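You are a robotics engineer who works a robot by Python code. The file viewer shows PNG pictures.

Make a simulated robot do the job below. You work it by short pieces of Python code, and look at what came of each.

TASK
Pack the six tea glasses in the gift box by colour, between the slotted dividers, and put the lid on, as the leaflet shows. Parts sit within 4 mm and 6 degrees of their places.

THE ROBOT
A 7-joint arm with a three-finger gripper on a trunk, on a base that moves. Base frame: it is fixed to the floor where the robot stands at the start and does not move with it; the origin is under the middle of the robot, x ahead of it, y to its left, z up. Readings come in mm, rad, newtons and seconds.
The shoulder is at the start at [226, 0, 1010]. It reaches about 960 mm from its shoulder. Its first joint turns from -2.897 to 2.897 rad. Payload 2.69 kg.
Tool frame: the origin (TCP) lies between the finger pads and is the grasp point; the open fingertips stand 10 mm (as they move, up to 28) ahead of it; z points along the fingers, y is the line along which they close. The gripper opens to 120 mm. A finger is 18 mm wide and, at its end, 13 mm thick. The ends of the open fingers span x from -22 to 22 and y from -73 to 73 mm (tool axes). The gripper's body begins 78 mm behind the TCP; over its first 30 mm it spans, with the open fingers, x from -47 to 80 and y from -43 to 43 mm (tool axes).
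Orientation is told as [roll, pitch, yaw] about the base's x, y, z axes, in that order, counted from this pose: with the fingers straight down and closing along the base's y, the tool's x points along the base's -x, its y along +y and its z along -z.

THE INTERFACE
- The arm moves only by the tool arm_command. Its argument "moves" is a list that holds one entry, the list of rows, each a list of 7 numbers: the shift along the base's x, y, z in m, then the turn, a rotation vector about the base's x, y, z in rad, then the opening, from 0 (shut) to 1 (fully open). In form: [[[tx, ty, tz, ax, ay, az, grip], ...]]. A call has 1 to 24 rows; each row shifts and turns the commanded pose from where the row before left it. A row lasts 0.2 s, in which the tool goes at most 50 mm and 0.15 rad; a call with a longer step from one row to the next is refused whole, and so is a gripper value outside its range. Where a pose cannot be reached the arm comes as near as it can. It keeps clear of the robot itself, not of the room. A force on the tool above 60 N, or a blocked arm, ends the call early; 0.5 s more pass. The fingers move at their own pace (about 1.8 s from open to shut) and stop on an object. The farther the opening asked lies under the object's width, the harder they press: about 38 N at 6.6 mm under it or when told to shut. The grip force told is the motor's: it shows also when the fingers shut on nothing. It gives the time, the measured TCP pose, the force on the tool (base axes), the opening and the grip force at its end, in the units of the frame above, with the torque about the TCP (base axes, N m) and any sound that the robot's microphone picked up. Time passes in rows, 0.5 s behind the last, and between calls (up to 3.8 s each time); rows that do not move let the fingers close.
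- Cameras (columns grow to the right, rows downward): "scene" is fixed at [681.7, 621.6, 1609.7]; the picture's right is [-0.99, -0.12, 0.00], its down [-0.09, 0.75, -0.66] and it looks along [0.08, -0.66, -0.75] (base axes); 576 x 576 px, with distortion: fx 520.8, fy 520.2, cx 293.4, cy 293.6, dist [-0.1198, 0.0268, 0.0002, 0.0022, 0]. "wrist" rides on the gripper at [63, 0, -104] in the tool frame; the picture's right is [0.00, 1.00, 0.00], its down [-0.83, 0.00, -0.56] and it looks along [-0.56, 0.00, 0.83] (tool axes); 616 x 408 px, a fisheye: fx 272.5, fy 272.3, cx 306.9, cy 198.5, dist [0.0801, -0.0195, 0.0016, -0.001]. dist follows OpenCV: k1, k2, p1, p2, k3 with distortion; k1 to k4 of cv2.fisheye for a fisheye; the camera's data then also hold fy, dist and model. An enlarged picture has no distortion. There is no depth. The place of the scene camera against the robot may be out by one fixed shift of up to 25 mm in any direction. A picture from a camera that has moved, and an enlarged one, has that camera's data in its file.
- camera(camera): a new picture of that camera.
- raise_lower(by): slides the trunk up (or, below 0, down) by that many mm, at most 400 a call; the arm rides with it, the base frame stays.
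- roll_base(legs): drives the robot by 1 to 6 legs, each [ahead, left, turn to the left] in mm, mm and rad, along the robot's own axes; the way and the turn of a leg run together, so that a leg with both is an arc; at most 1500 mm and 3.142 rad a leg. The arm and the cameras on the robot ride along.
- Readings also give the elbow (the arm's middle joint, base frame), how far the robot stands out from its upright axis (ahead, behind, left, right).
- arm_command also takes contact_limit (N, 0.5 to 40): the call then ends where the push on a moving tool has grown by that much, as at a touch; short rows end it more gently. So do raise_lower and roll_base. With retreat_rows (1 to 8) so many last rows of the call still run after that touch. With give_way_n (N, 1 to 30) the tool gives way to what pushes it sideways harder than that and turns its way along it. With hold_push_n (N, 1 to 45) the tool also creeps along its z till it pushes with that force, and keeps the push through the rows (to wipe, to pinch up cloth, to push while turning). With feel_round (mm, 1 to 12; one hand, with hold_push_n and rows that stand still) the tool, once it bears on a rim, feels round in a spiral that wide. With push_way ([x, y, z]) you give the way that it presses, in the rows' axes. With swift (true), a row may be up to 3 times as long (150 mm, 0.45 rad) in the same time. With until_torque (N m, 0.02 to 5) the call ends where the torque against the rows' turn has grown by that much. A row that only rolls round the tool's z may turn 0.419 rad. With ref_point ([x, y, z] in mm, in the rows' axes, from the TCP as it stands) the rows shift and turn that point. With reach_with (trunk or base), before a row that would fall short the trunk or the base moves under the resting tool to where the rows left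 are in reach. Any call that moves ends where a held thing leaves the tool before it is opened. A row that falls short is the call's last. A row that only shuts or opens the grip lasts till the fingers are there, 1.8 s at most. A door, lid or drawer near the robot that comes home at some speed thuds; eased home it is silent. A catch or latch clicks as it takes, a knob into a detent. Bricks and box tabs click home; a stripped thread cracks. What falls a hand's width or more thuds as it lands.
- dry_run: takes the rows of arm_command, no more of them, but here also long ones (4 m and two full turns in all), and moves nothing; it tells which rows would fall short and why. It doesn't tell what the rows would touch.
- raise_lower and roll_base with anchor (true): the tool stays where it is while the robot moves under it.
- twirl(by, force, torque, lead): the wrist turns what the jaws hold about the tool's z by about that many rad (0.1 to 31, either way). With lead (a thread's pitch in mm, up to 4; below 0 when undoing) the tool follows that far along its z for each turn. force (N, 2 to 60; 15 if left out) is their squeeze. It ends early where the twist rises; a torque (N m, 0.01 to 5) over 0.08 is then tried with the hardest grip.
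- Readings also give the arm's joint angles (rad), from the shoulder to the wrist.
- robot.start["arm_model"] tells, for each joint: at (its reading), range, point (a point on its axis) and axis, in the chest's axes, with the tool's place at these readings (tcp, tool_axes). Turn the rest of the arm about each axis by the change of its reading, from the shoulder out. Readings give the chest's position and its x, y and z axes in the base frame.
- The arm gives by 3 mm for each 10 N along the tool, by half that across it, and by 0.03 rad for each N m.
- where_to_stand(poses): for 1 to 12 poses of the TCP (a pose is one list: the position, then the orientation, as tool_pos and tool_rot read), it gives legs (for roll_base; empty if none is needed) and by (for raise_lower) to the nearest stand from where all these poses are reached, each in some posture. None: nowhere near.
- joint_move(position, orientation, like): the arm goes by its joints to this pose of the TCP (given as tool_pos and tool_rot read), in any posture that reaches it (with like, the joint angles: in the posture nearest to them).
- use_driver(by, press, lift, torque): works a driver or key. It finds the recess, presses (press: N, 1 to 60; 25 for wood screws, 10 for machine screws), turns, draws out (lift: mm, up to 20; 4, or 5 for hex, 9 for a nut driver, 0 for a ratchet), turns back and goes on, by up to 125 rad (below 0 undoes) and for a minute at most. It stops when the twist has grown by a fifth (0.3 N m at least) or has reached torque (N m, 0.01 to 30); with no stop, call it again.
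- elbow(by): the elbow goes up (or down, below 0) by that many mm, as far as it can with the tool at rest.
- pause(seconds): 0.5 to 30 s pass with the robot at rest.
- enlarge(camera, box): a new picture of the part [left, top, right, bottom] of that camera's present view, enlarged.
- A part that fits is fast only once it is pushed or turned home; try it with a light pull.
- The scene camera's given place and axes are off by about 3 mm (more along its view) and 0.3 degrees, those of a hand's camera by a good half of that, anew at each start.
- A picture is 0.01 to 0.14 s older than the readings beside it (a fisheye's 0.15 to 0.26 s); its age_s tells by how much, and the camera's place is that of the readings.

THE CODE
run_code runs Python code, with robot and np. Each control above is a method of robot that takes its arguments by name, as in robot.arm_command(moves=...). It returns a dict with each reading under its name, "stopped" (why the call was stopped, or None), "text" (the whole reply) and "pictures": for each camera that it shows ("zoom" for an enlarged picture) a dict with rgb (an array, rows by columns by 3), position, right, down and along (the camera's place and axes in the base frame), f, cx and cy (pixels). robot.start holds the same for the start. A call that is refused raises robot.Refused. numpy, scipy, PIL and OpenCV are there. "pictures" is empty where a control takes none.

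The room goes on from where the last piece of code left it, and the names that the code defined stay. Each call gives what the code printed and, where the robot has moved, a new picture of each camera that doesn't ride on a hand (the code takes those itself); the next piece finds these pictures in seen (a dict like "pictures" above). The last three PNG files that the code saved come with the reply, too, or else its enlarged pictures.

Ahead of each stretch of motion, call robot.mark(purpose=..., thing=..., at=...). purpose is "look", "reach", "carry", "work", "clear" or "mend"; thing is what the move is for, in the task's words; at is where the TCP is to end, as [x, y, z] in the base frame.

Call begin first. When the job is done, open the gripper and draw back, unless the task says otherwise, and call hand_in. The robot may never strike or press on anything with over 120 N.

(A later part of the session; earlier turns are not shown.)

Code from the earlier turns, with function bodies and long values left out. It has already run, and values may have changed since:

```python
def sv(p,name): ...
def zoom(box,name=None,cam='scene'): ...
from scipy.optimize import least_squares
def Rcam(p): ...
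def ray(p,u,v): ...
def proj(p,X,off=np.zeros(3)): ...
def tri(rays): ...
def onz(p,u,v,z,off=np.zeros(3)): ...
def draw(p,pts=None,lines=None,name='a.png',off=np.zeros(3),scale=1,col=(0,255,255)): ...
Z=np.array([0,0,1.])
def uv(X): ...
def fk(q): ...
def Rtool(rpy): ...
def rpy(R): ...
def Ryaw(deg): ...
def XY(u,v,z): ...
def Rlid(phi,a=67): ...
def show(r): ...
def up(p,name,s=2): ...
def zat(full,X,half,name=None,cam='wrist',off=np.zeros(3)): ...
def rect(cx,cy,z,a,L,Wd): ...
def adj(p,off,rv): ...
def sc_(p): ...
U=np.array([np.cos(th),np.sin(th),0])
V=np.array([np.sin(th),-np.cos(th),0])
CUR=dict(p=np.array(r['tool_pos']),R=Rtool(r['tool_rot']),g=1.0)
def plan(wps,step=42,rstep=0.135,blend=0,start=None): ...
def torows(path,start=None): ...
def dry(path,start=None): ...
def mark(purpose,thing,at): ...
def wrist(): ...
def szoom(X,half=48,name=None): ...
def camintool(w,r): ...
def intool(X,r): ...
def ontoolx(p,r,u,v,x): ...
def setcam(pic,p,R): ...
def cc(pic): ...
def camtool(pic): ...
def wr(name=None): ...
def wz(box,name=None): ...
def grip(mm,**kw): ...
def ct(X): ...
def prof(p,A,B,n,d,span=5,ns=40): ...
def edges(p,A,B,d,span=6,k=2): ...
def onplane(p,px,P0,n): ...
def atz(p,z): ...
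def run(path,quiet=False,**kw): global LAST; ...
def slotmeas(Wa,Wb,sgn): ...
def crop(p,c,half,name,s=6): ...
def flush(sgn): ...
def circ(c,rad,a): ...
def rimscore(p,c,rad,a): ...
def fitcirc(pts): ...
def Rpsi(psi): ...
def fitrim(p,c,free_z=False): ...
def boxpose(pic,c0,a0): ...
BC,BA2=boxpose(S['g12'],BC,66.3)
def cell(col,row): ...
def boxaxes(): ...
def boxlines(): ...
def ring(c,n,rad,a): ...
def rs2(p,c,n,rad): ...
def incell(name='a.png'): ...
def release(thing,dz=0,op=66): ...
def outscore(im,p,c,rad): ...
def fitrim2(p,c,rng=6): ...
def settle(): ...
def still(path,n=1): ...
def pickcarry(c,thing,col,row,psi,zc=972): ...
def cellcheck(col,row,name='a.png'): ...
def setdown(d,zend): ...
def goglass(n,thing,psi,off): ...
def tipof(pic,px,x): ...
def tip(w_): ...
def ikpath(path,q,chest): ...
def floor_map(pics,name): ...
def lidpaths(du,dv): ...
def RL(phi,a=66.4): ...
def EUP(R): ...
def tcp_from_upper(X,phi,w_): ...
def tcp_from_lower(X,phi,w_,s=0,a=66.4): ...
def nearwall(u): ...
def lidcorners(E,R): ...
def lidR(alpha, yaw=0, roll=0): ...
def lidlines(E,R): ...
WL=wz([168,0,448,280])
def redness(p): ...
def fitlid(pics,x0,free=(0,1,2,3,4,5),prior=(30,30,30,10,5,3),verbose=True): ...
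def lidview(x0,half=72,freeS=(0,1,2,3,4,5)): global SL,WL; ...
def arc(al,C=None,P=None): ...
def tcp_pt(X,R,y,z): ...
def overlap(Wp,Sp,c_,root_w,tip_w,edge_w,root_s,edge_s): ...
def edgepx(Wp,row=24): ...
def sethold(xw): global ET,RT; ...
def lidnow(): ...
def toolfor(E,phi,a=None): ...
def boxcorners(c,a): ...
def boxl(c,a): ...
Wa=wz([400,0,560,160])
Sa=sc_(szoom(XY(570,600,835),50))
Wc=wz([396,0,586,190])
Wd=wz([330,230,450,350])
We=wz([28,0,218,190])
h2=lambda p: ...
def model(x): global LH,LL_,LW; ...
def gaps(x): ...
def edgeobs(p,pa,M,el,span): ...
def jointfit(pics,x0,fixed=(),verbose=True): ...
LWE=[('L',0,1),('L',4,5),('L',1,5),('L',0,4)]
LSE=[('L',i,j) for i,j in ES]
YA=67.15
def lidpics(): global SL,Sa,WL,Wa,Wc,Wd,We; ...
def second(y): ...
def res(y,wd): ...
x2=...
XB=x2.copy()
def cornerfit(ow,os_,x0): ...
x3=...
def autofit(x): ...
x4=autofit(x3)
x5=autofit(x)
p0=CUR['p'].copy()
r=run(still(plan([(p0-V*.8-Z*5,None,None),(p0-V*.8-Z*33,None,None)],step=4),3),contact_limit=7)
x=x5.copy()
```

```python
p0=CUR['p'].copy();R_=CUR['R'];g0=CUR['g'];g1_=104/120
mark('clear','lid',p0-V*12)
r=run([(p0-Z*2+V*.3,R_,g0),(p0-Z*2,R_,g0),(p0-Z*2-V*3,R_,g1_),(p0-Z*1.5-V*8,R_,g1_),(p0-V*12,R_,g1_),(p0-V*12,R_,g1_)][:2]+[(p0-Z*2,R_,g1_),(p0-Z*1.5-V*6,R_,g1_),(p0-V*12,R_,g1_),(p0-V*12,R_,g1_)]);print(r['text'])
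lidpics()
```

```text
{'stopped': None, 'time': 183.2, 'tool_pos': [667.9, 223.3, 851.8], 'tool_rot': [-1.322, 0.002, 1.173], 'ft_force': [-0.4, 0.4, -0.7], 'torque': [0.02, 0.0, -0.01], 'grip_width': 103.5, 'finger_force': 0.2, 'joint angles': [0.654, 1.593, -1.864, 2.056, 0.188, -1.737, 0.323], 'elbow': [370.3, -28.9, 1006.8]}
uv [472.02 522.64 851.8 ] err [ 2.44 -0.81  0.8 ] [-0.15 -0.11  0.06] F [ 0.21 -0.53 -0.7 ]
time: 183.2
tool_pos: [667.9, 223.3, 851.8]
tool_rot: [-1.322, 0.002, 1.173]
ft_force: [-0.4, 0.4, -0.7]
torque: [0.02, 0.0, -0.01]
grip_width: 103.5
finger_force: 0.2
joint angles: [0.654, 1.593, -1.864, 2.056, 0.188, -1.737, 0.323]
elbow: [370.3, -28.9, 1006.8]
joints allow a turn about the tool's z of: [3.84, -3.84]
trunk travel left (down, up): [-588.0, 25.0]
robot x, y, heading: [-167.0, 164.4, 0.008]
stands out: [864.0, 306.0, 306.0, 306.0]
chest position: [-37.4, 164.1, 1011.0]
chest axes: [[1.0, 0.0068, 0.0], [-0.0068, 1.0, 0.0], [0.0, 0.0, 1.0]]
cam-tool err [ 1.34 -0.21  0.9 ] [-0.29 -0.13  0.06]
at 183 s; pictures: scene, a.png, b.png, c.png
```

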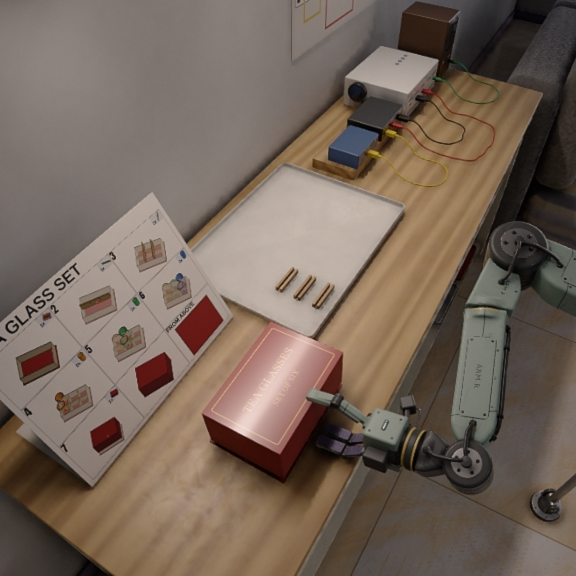

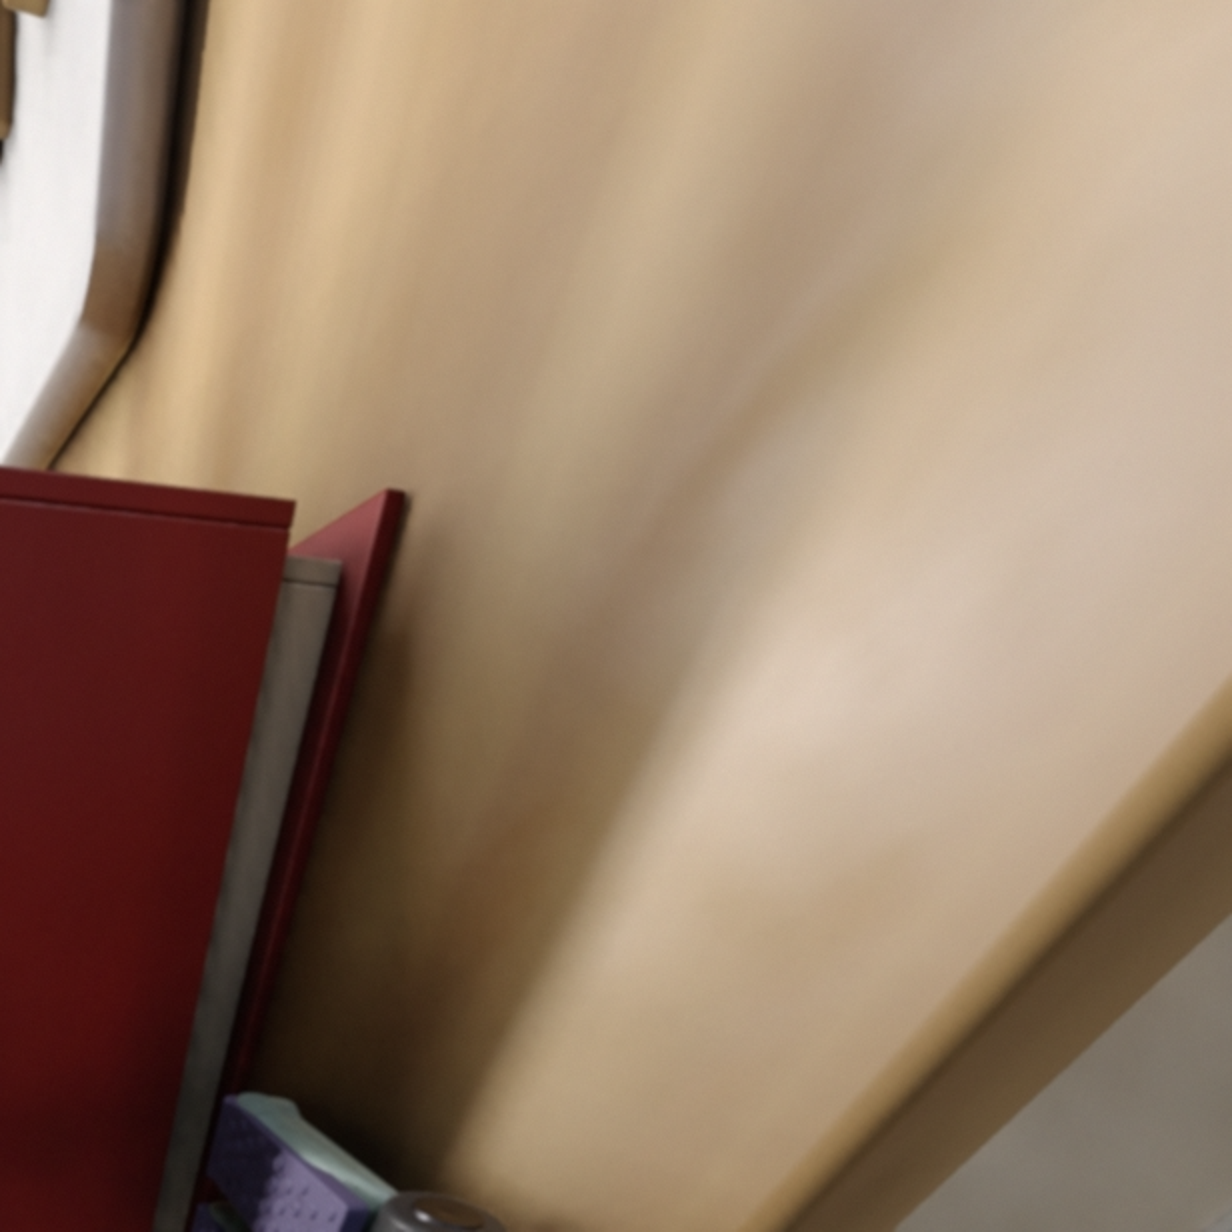

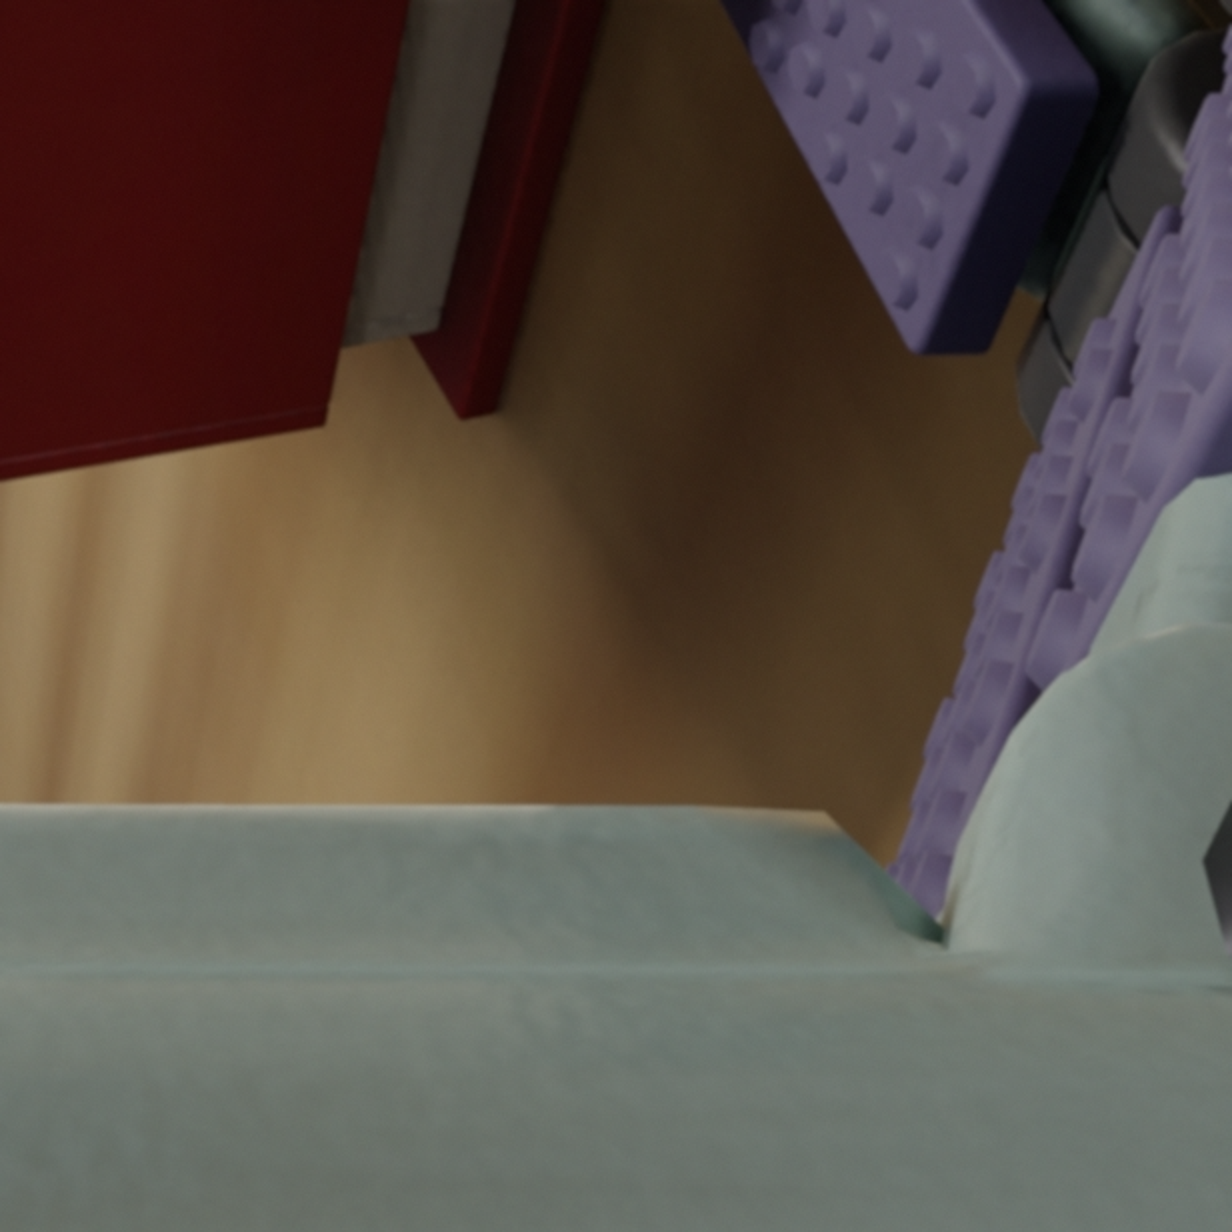

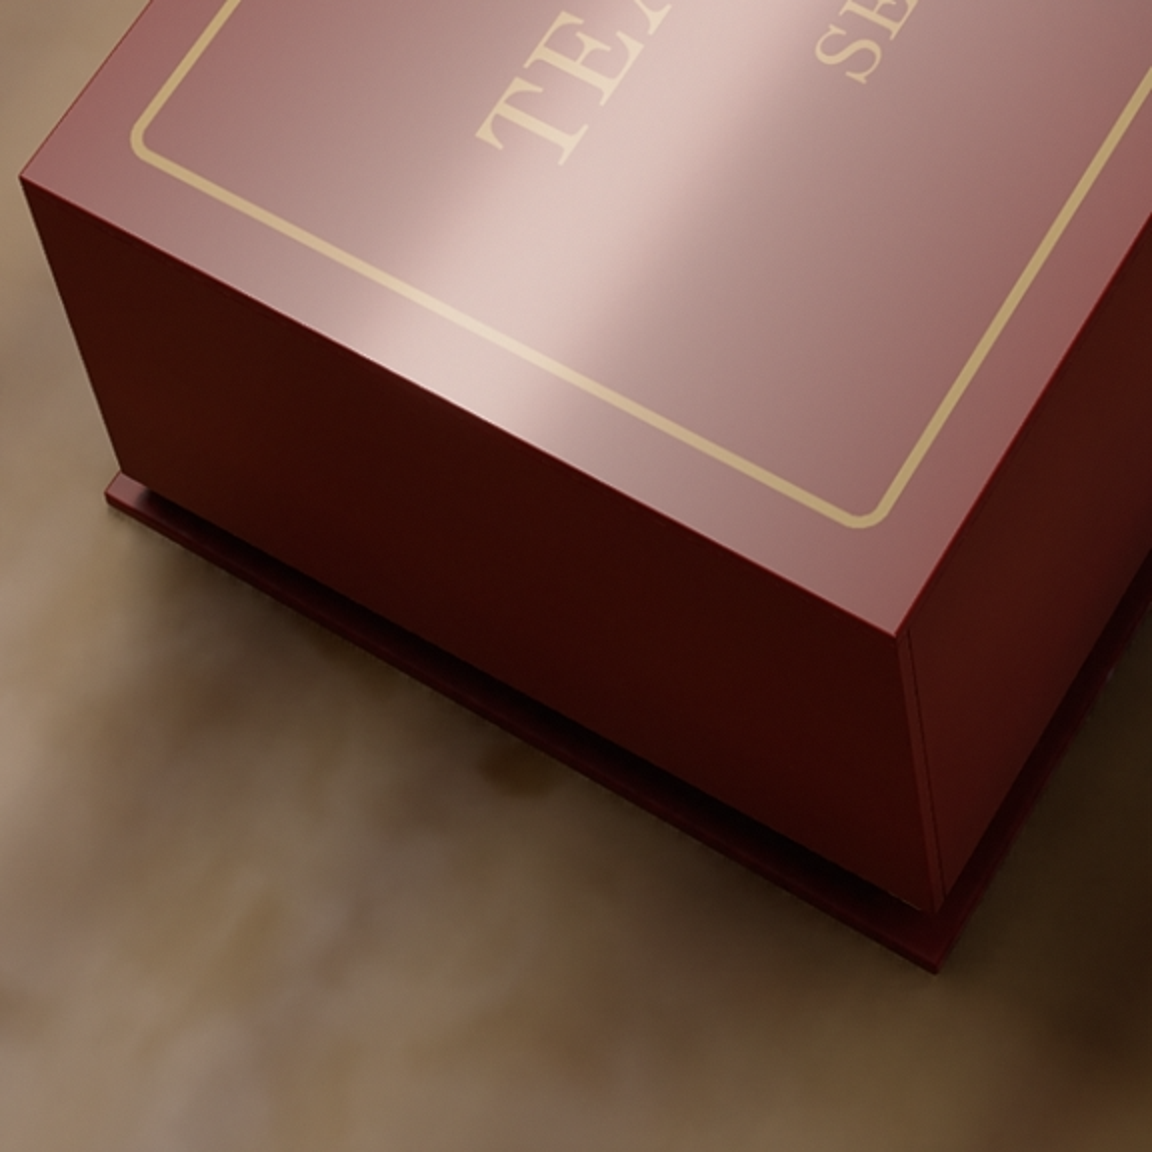

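```python
def tcp_up(X,phi,w_): return tcp_pt(X,RL(phi,YA),-w_/2,tip(w_))
T0=CUR['p']+CUR['R'][:,2]*tip(104)-CUR['R'][:,1]*52;T1=XY(468.5,578,892);print(uv(T0))
ts=[.15,.45,.8,1,1];ws=[104,98,92,86,80]
path=[(tcp_up(T0+(T1-T0)*t_+Z*3*np.sin(np.pi*t_),14.4+20.6*t_,ws[min(i+1,4)]),RL(14.4+20.6*t_,YA),ws[i]/120) for i,t_ in enumerate(ts)]
e=tcp_up(atz(T1,870),35,80)
txt=robot.dry_run(moves=[torows(path+[(e,path[-1][1],80/120)])])['text'];print(txt)
if 'every row' in txt:
    mark('work','lid',e+Z*3)
    r=run(path)
    r=run(still(plan([(e,None,None)],step=3),3),contact_limit=14);print(r['text'])
    lidpics();up(WL,'a.png');up(SL,'b.png')
```

```text
[469.96 552.59 897.21]
every row is in reach
{'stopped': None, 'time': 184.9, 'tool_pos': [679.7, 215.2, 872.2], 'tool_rot': [-0.959, 0.001, 1.171], 'ft_force': [0.3, -0.4, 0.3], 'torque': [0.02, -0.01, -0.02], 'grip_width': 80.1, 'finger_force': 0.1, 'joint angles': [0.714, 1.609, -1.607, 1.974, 0.637, -1.621, 0.094], 'elbow': [358.2, -42.8, 1024.3]}
uv [469.32 536.7  872.2 ] err [ 1.37  0.7  -0.38] [ 0.05 -0.06 -0.06] F [-0.25  0.44  0.3 ]
{'stopped': None, 'time': 187.5, 'tool_pos': [679.6, 214.2, 853.0], 'tool_rot': [-0.971, 0.0, 1.174], 'ft_force': [2.3, 2.1, 7.1], 'torque': [-0.16, -0.21, 0.08], 'grip_width': 81.1, 'finger_force': 4.2, 'joint angles': [0.712, 1.593, -1.655, 1.974, 0.593, -1.599, 0.124], 'elbow': [361.7, -43.3, 1017.8]}
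uv [468.36 537.01 853.  ] err [0.41 1.01 2.42] [-0.63  0.01  0.12] F [2.85 1.27 7.1 ]
time: 187.5
tool_pos: [679.6, 214.2, 853.0]
tool_rot: [-0.971, 0.0, 1.174]
ft_force: [2.3, 2.1, 7.1]
mean force: [2.23, 2.03, 6.59]
torque: [-0.16, -0.21, 0.08]
grip_width: 81.1
finger_force: 4.2
joint angles: [0.712, 1.593, -1.655, 1.974, 0.593, -1.599, 0.124]
elbow: [361.7, -43.3, 1017.8]
joints allow a turn about the tool's z of: [4.014, -3.491]
trunk travel left (down, up): [-588.0, 25.0]
robot x, y, heading: [-166.9, 164.4, 0.008]
stands out: [892.0, 306.0, 306.0, 306.0]
chest position: [-36.7, 162.7, 1013.4]
chest axes: [[1.0, 0.0069, 0.0005], [-0.0069, 1.0, -0.0001], [-0.0005, 0.0001, 1.0]]
cam-tool err [1.39 1.82 2.63] [-0.68  0.12  0.15]
at 188 s; pictures: scene, c.png, a.png, b.png
```

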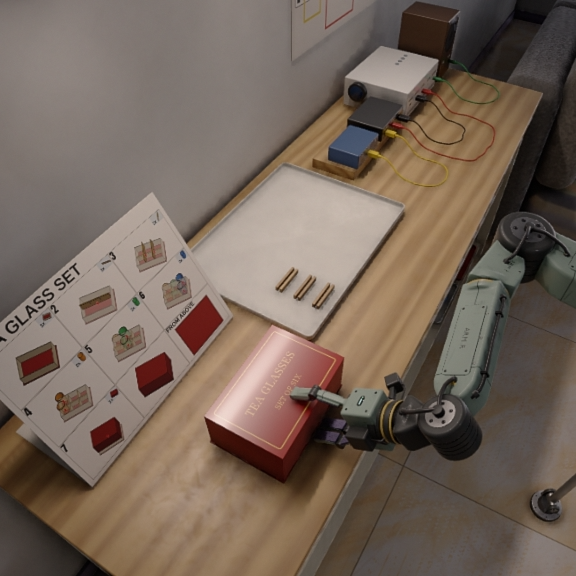

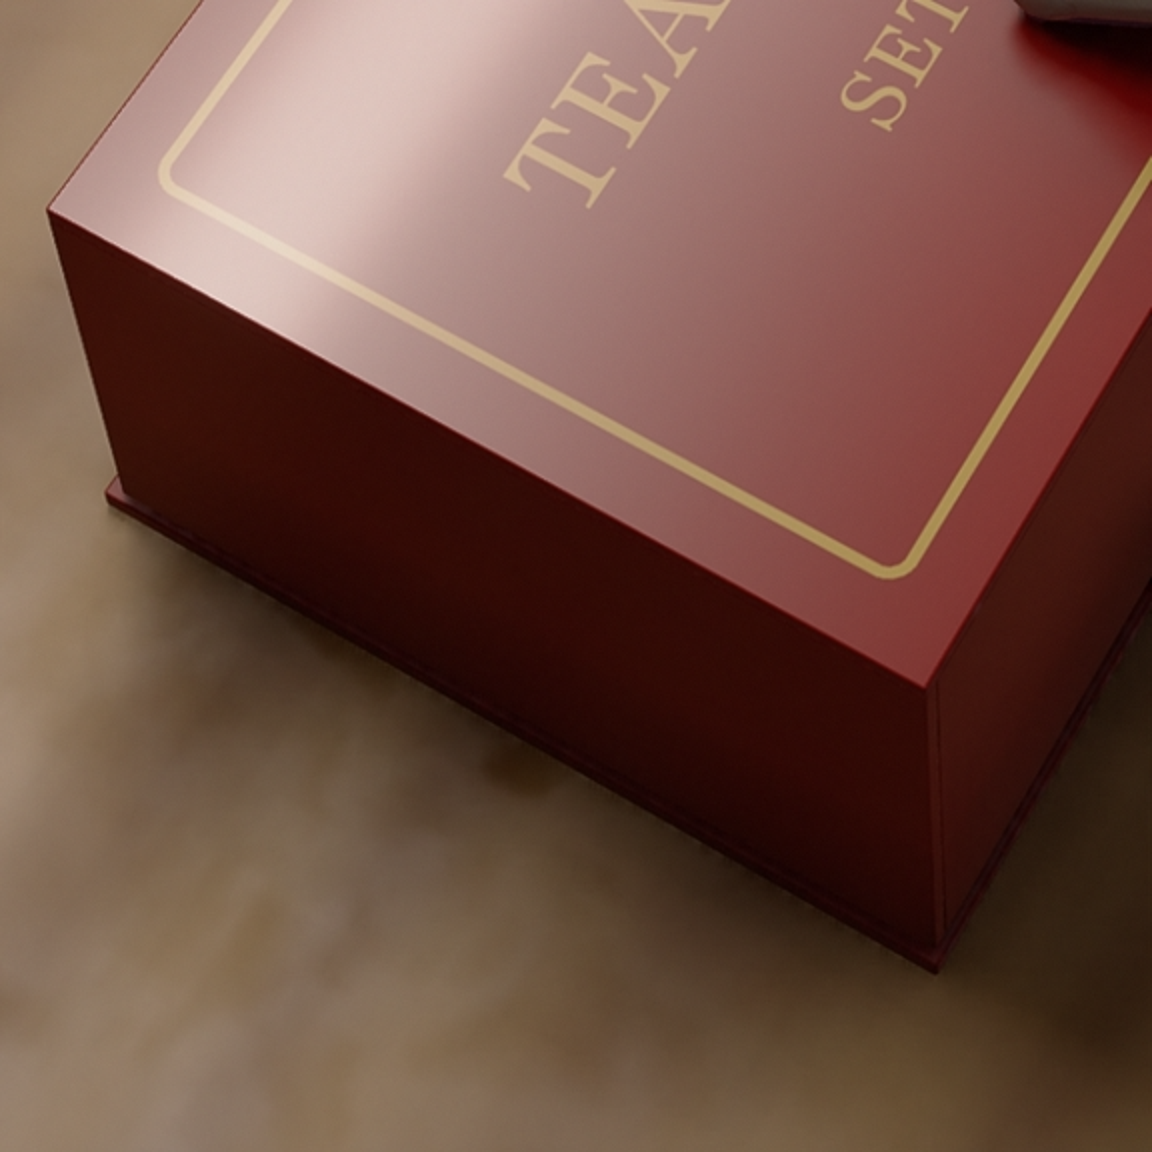

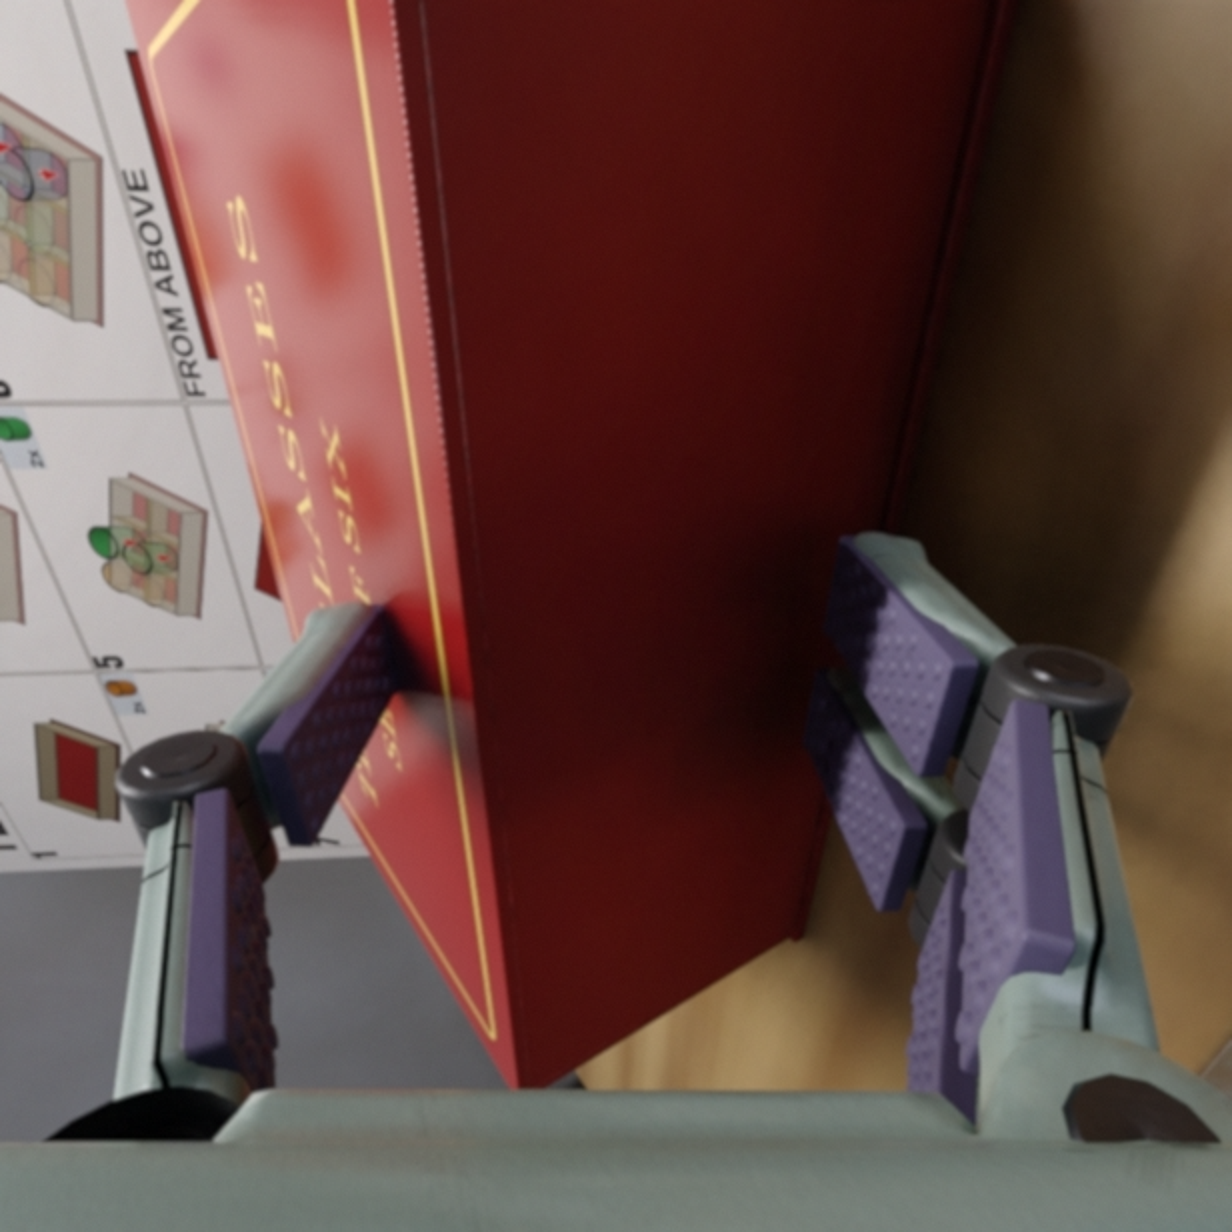

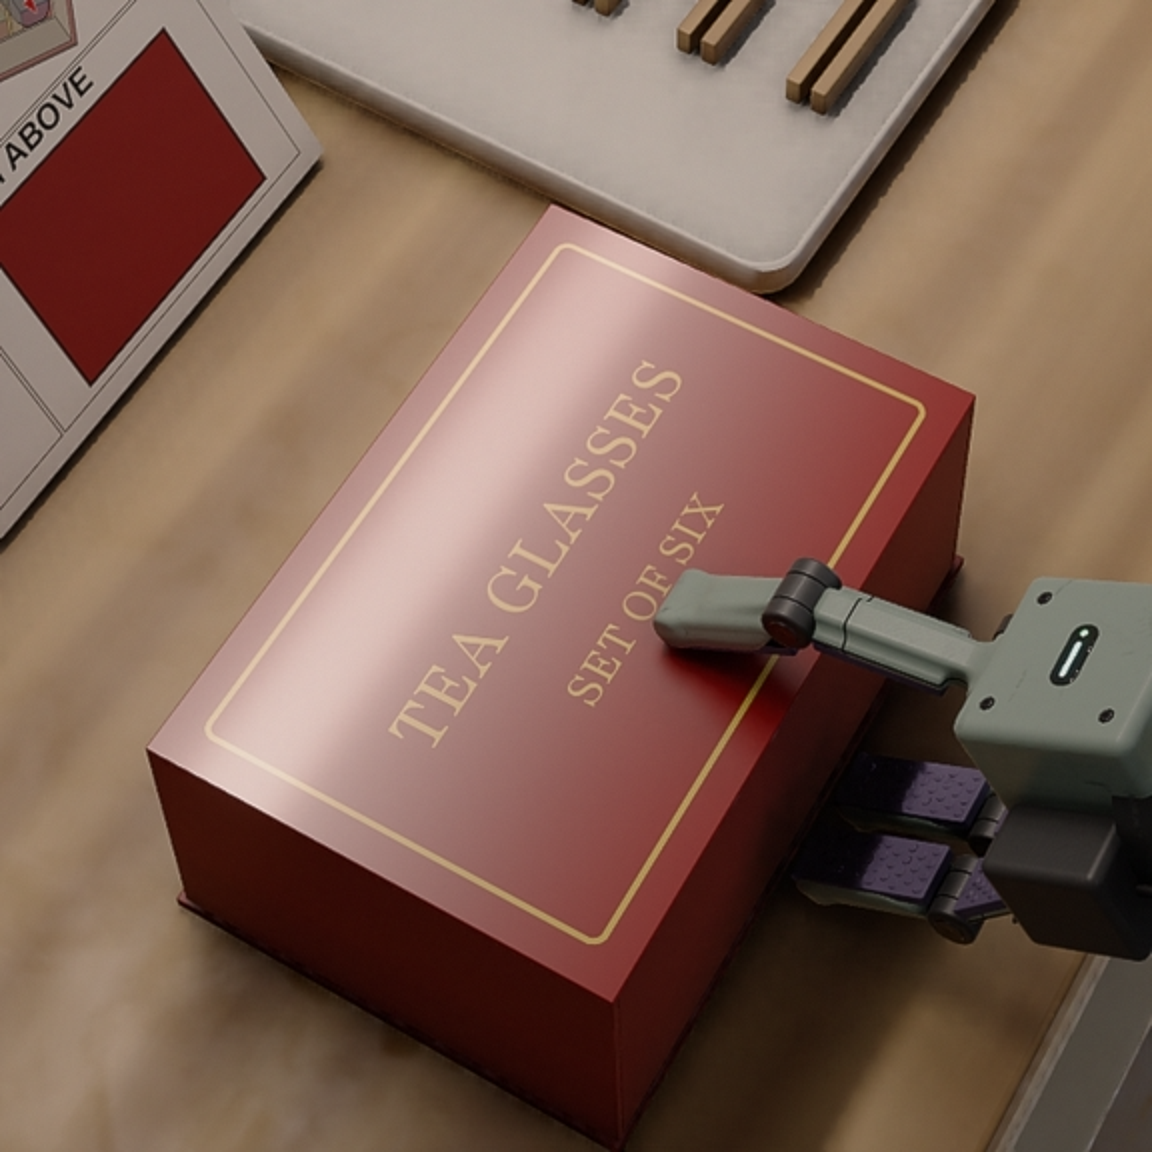

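```python
import inspect
print(CUR)
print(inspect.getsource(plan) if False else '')
p0=np.array(CUR['p']) if isinstance(CUR,dict) else CUR
print(p0)
path=plan([(XY(468,531,875),None,None),(XY(468,505,930),None,100),(XY(468,492,985),None,120)])
print(len(path))
r=dry(path)
print(r)
```

```text
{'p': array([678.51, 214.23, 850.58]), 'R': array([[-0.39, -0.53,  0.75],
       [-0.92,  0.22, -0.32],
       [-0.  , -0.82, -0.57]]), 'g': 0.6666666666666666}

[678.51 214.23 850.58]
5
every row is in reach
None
at 188 s; pictures: scene
```

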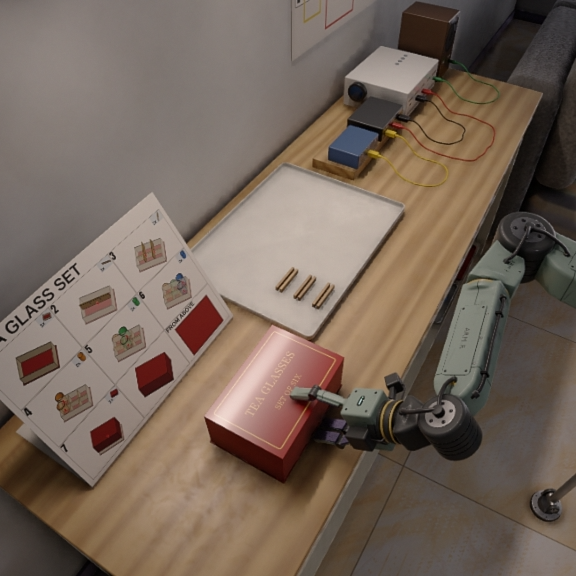

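```python
path=plan([(XY(468,530,872),None,None),(XY(468,508,925),None,None),(XY(468,492,990),None,120)],step=25)
for q in path:
    try: print(np.round(uv(q[0]),1), q[2])
    except Exception as e: print(q)
dry(path)
mark('clear','lid',XY(468,492,990))
r=run(still(path,3))
print(r['text'] if isinstance(r,dict) else r)
szoom(atz(BC,850),160,'final.png')
```

```text
[468.  532.7 862.3] 0.6666666666666666
[468.  524.5 885.3] 0.6666666666666666
[468.  515.1 907.9] 0.6666666666666666
[468.  506.6 930.7] 1.0
[468.  500.8 954.4] 1.0
[468.  494.9 978.1] 1.0
[468. 492. 990.] 1.0
every row is in reach
{'stopped': None, 'time': 189.6, 'tool_pos': [637.7, 231.2, 986.9], 'tool_rot': [-0.96, 0.0, 1.172], 'ft_force': [-0.5, -0.5, -0.2], 'torque': [-0.01, -0.02, -0.01], 'grip_width': 120.1, 'finger_force': 0.1, 'joint angles': [0.714, 1.763, -1.382, 2.042, 0.866, -1.772, 0.047], 'elbow': [355.0, -36.5, 1083.7]}
uv [467.17 491.8  986.9 ] err [-0.83 -0.2  -3.1 ] [-0.  0.  0.] F [-0.66 -0.26 -0.2 ]
time: 189.6
tool_pos: [637.7, 231.2, 986.9]
tool_rot: [-0.96, 0.0, 1.172]
ft_force: [-0.5, -0.5, -0.2]
mean force: [-0.07, -0.21, 0.12]
torque: [-0.01, -0.02, -0.01]
grip_width: 120.1
finger_force: 0.1
joint angles: [0.714, 1.763, -1.382, 2.042, 0.866, -1.772, 0.047]
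elbow: [355.0, -36.5, 1083.7]
joints allow a turn about the tool's z of: [3.142, -3.142]
trunk travel left (down, up): [-588.0, 25.0]
robot x, y, heading: [-167.0, 164.4, 0.008]
stands out: [851.0, 306.0, 306.0, 306.0]
chest position: [-36.2, 163.0, 1011.5]
chest axes: [[1.0, 0.0068, 0.0001], [-0.0068, 1.0, 0.0], [-0.0001, 0.0, 1.0]]
at 190 s; pictures: scene, final.png
```

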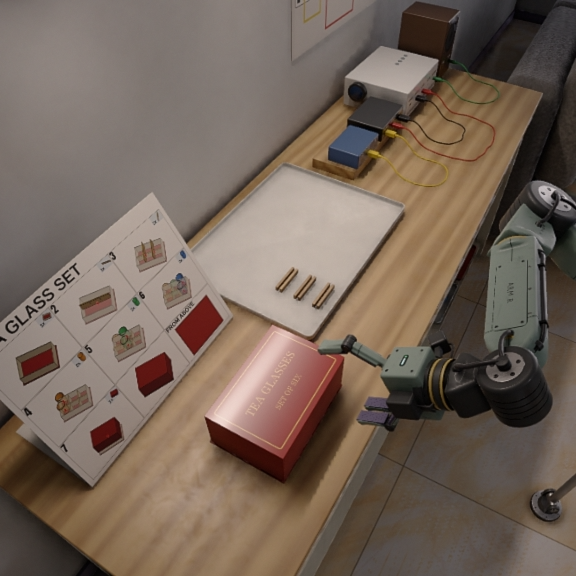

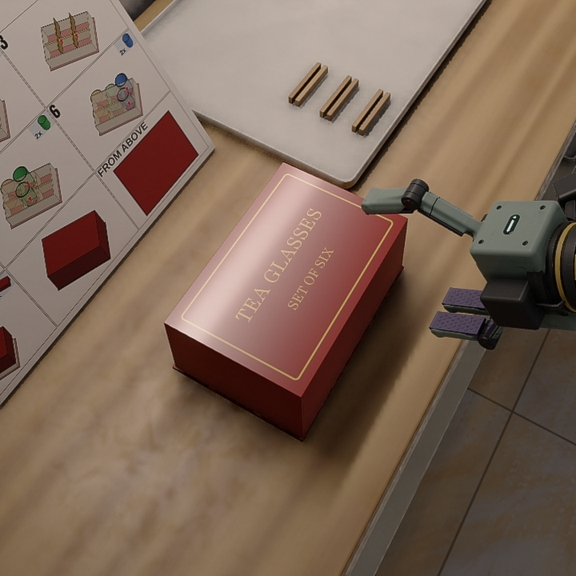

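```python
szoom(XY(580,614,810),80,'f_left.png')
szoom(XY(400,542,810),80,'f_near.png')
w=wr('f_wrist.png')
```

```text
cam-tool err [-1.05  0.2  -1.47] [-0.01  0.12 -0.02]
at 190 s; pictures: f_left.png, f_near.png, f_wrist.png
```

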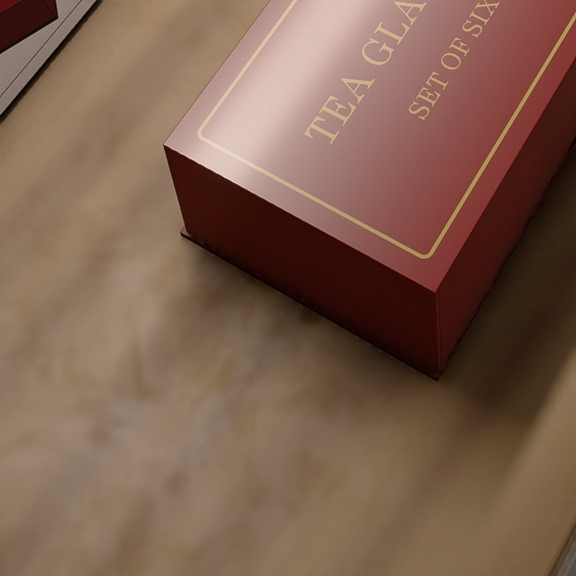

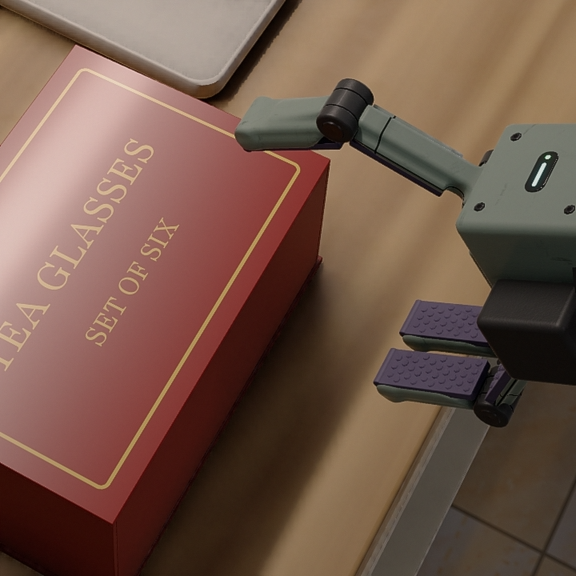

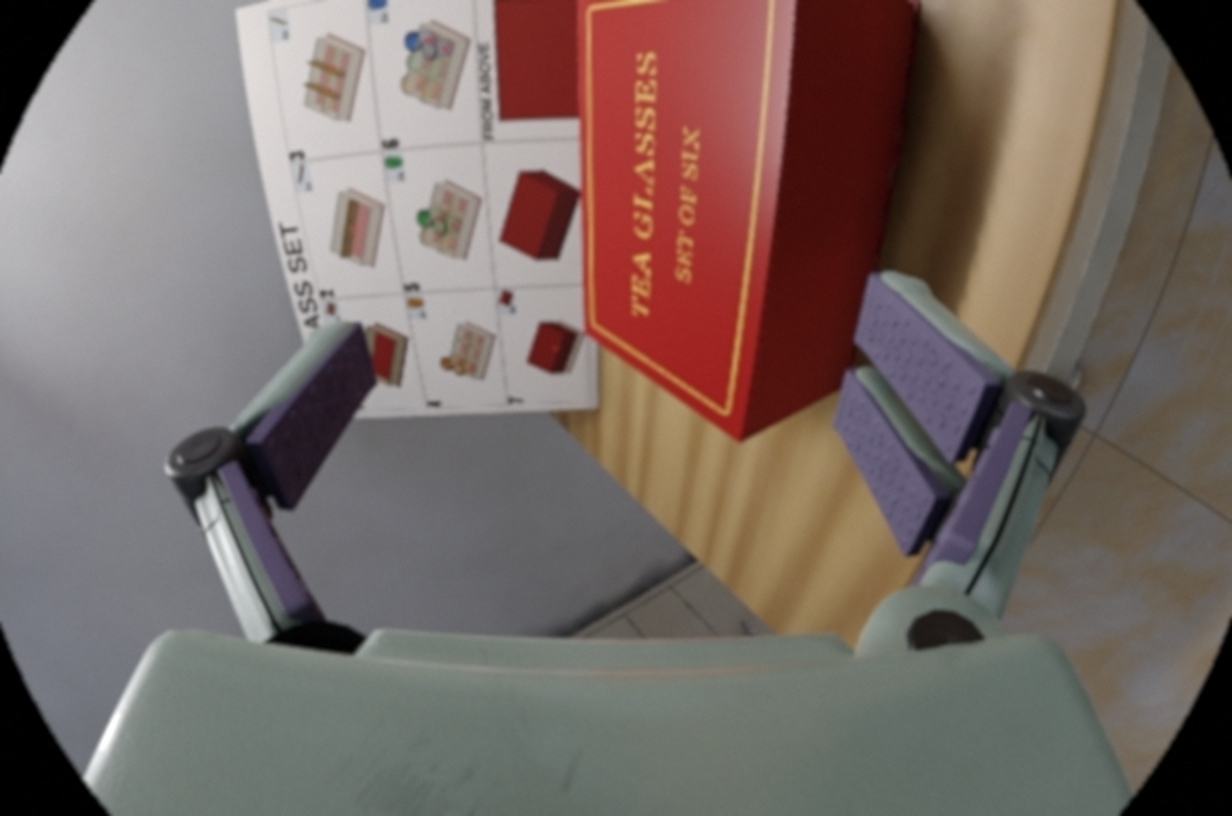

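Request:
hand_in()

```text
Handed in.
```

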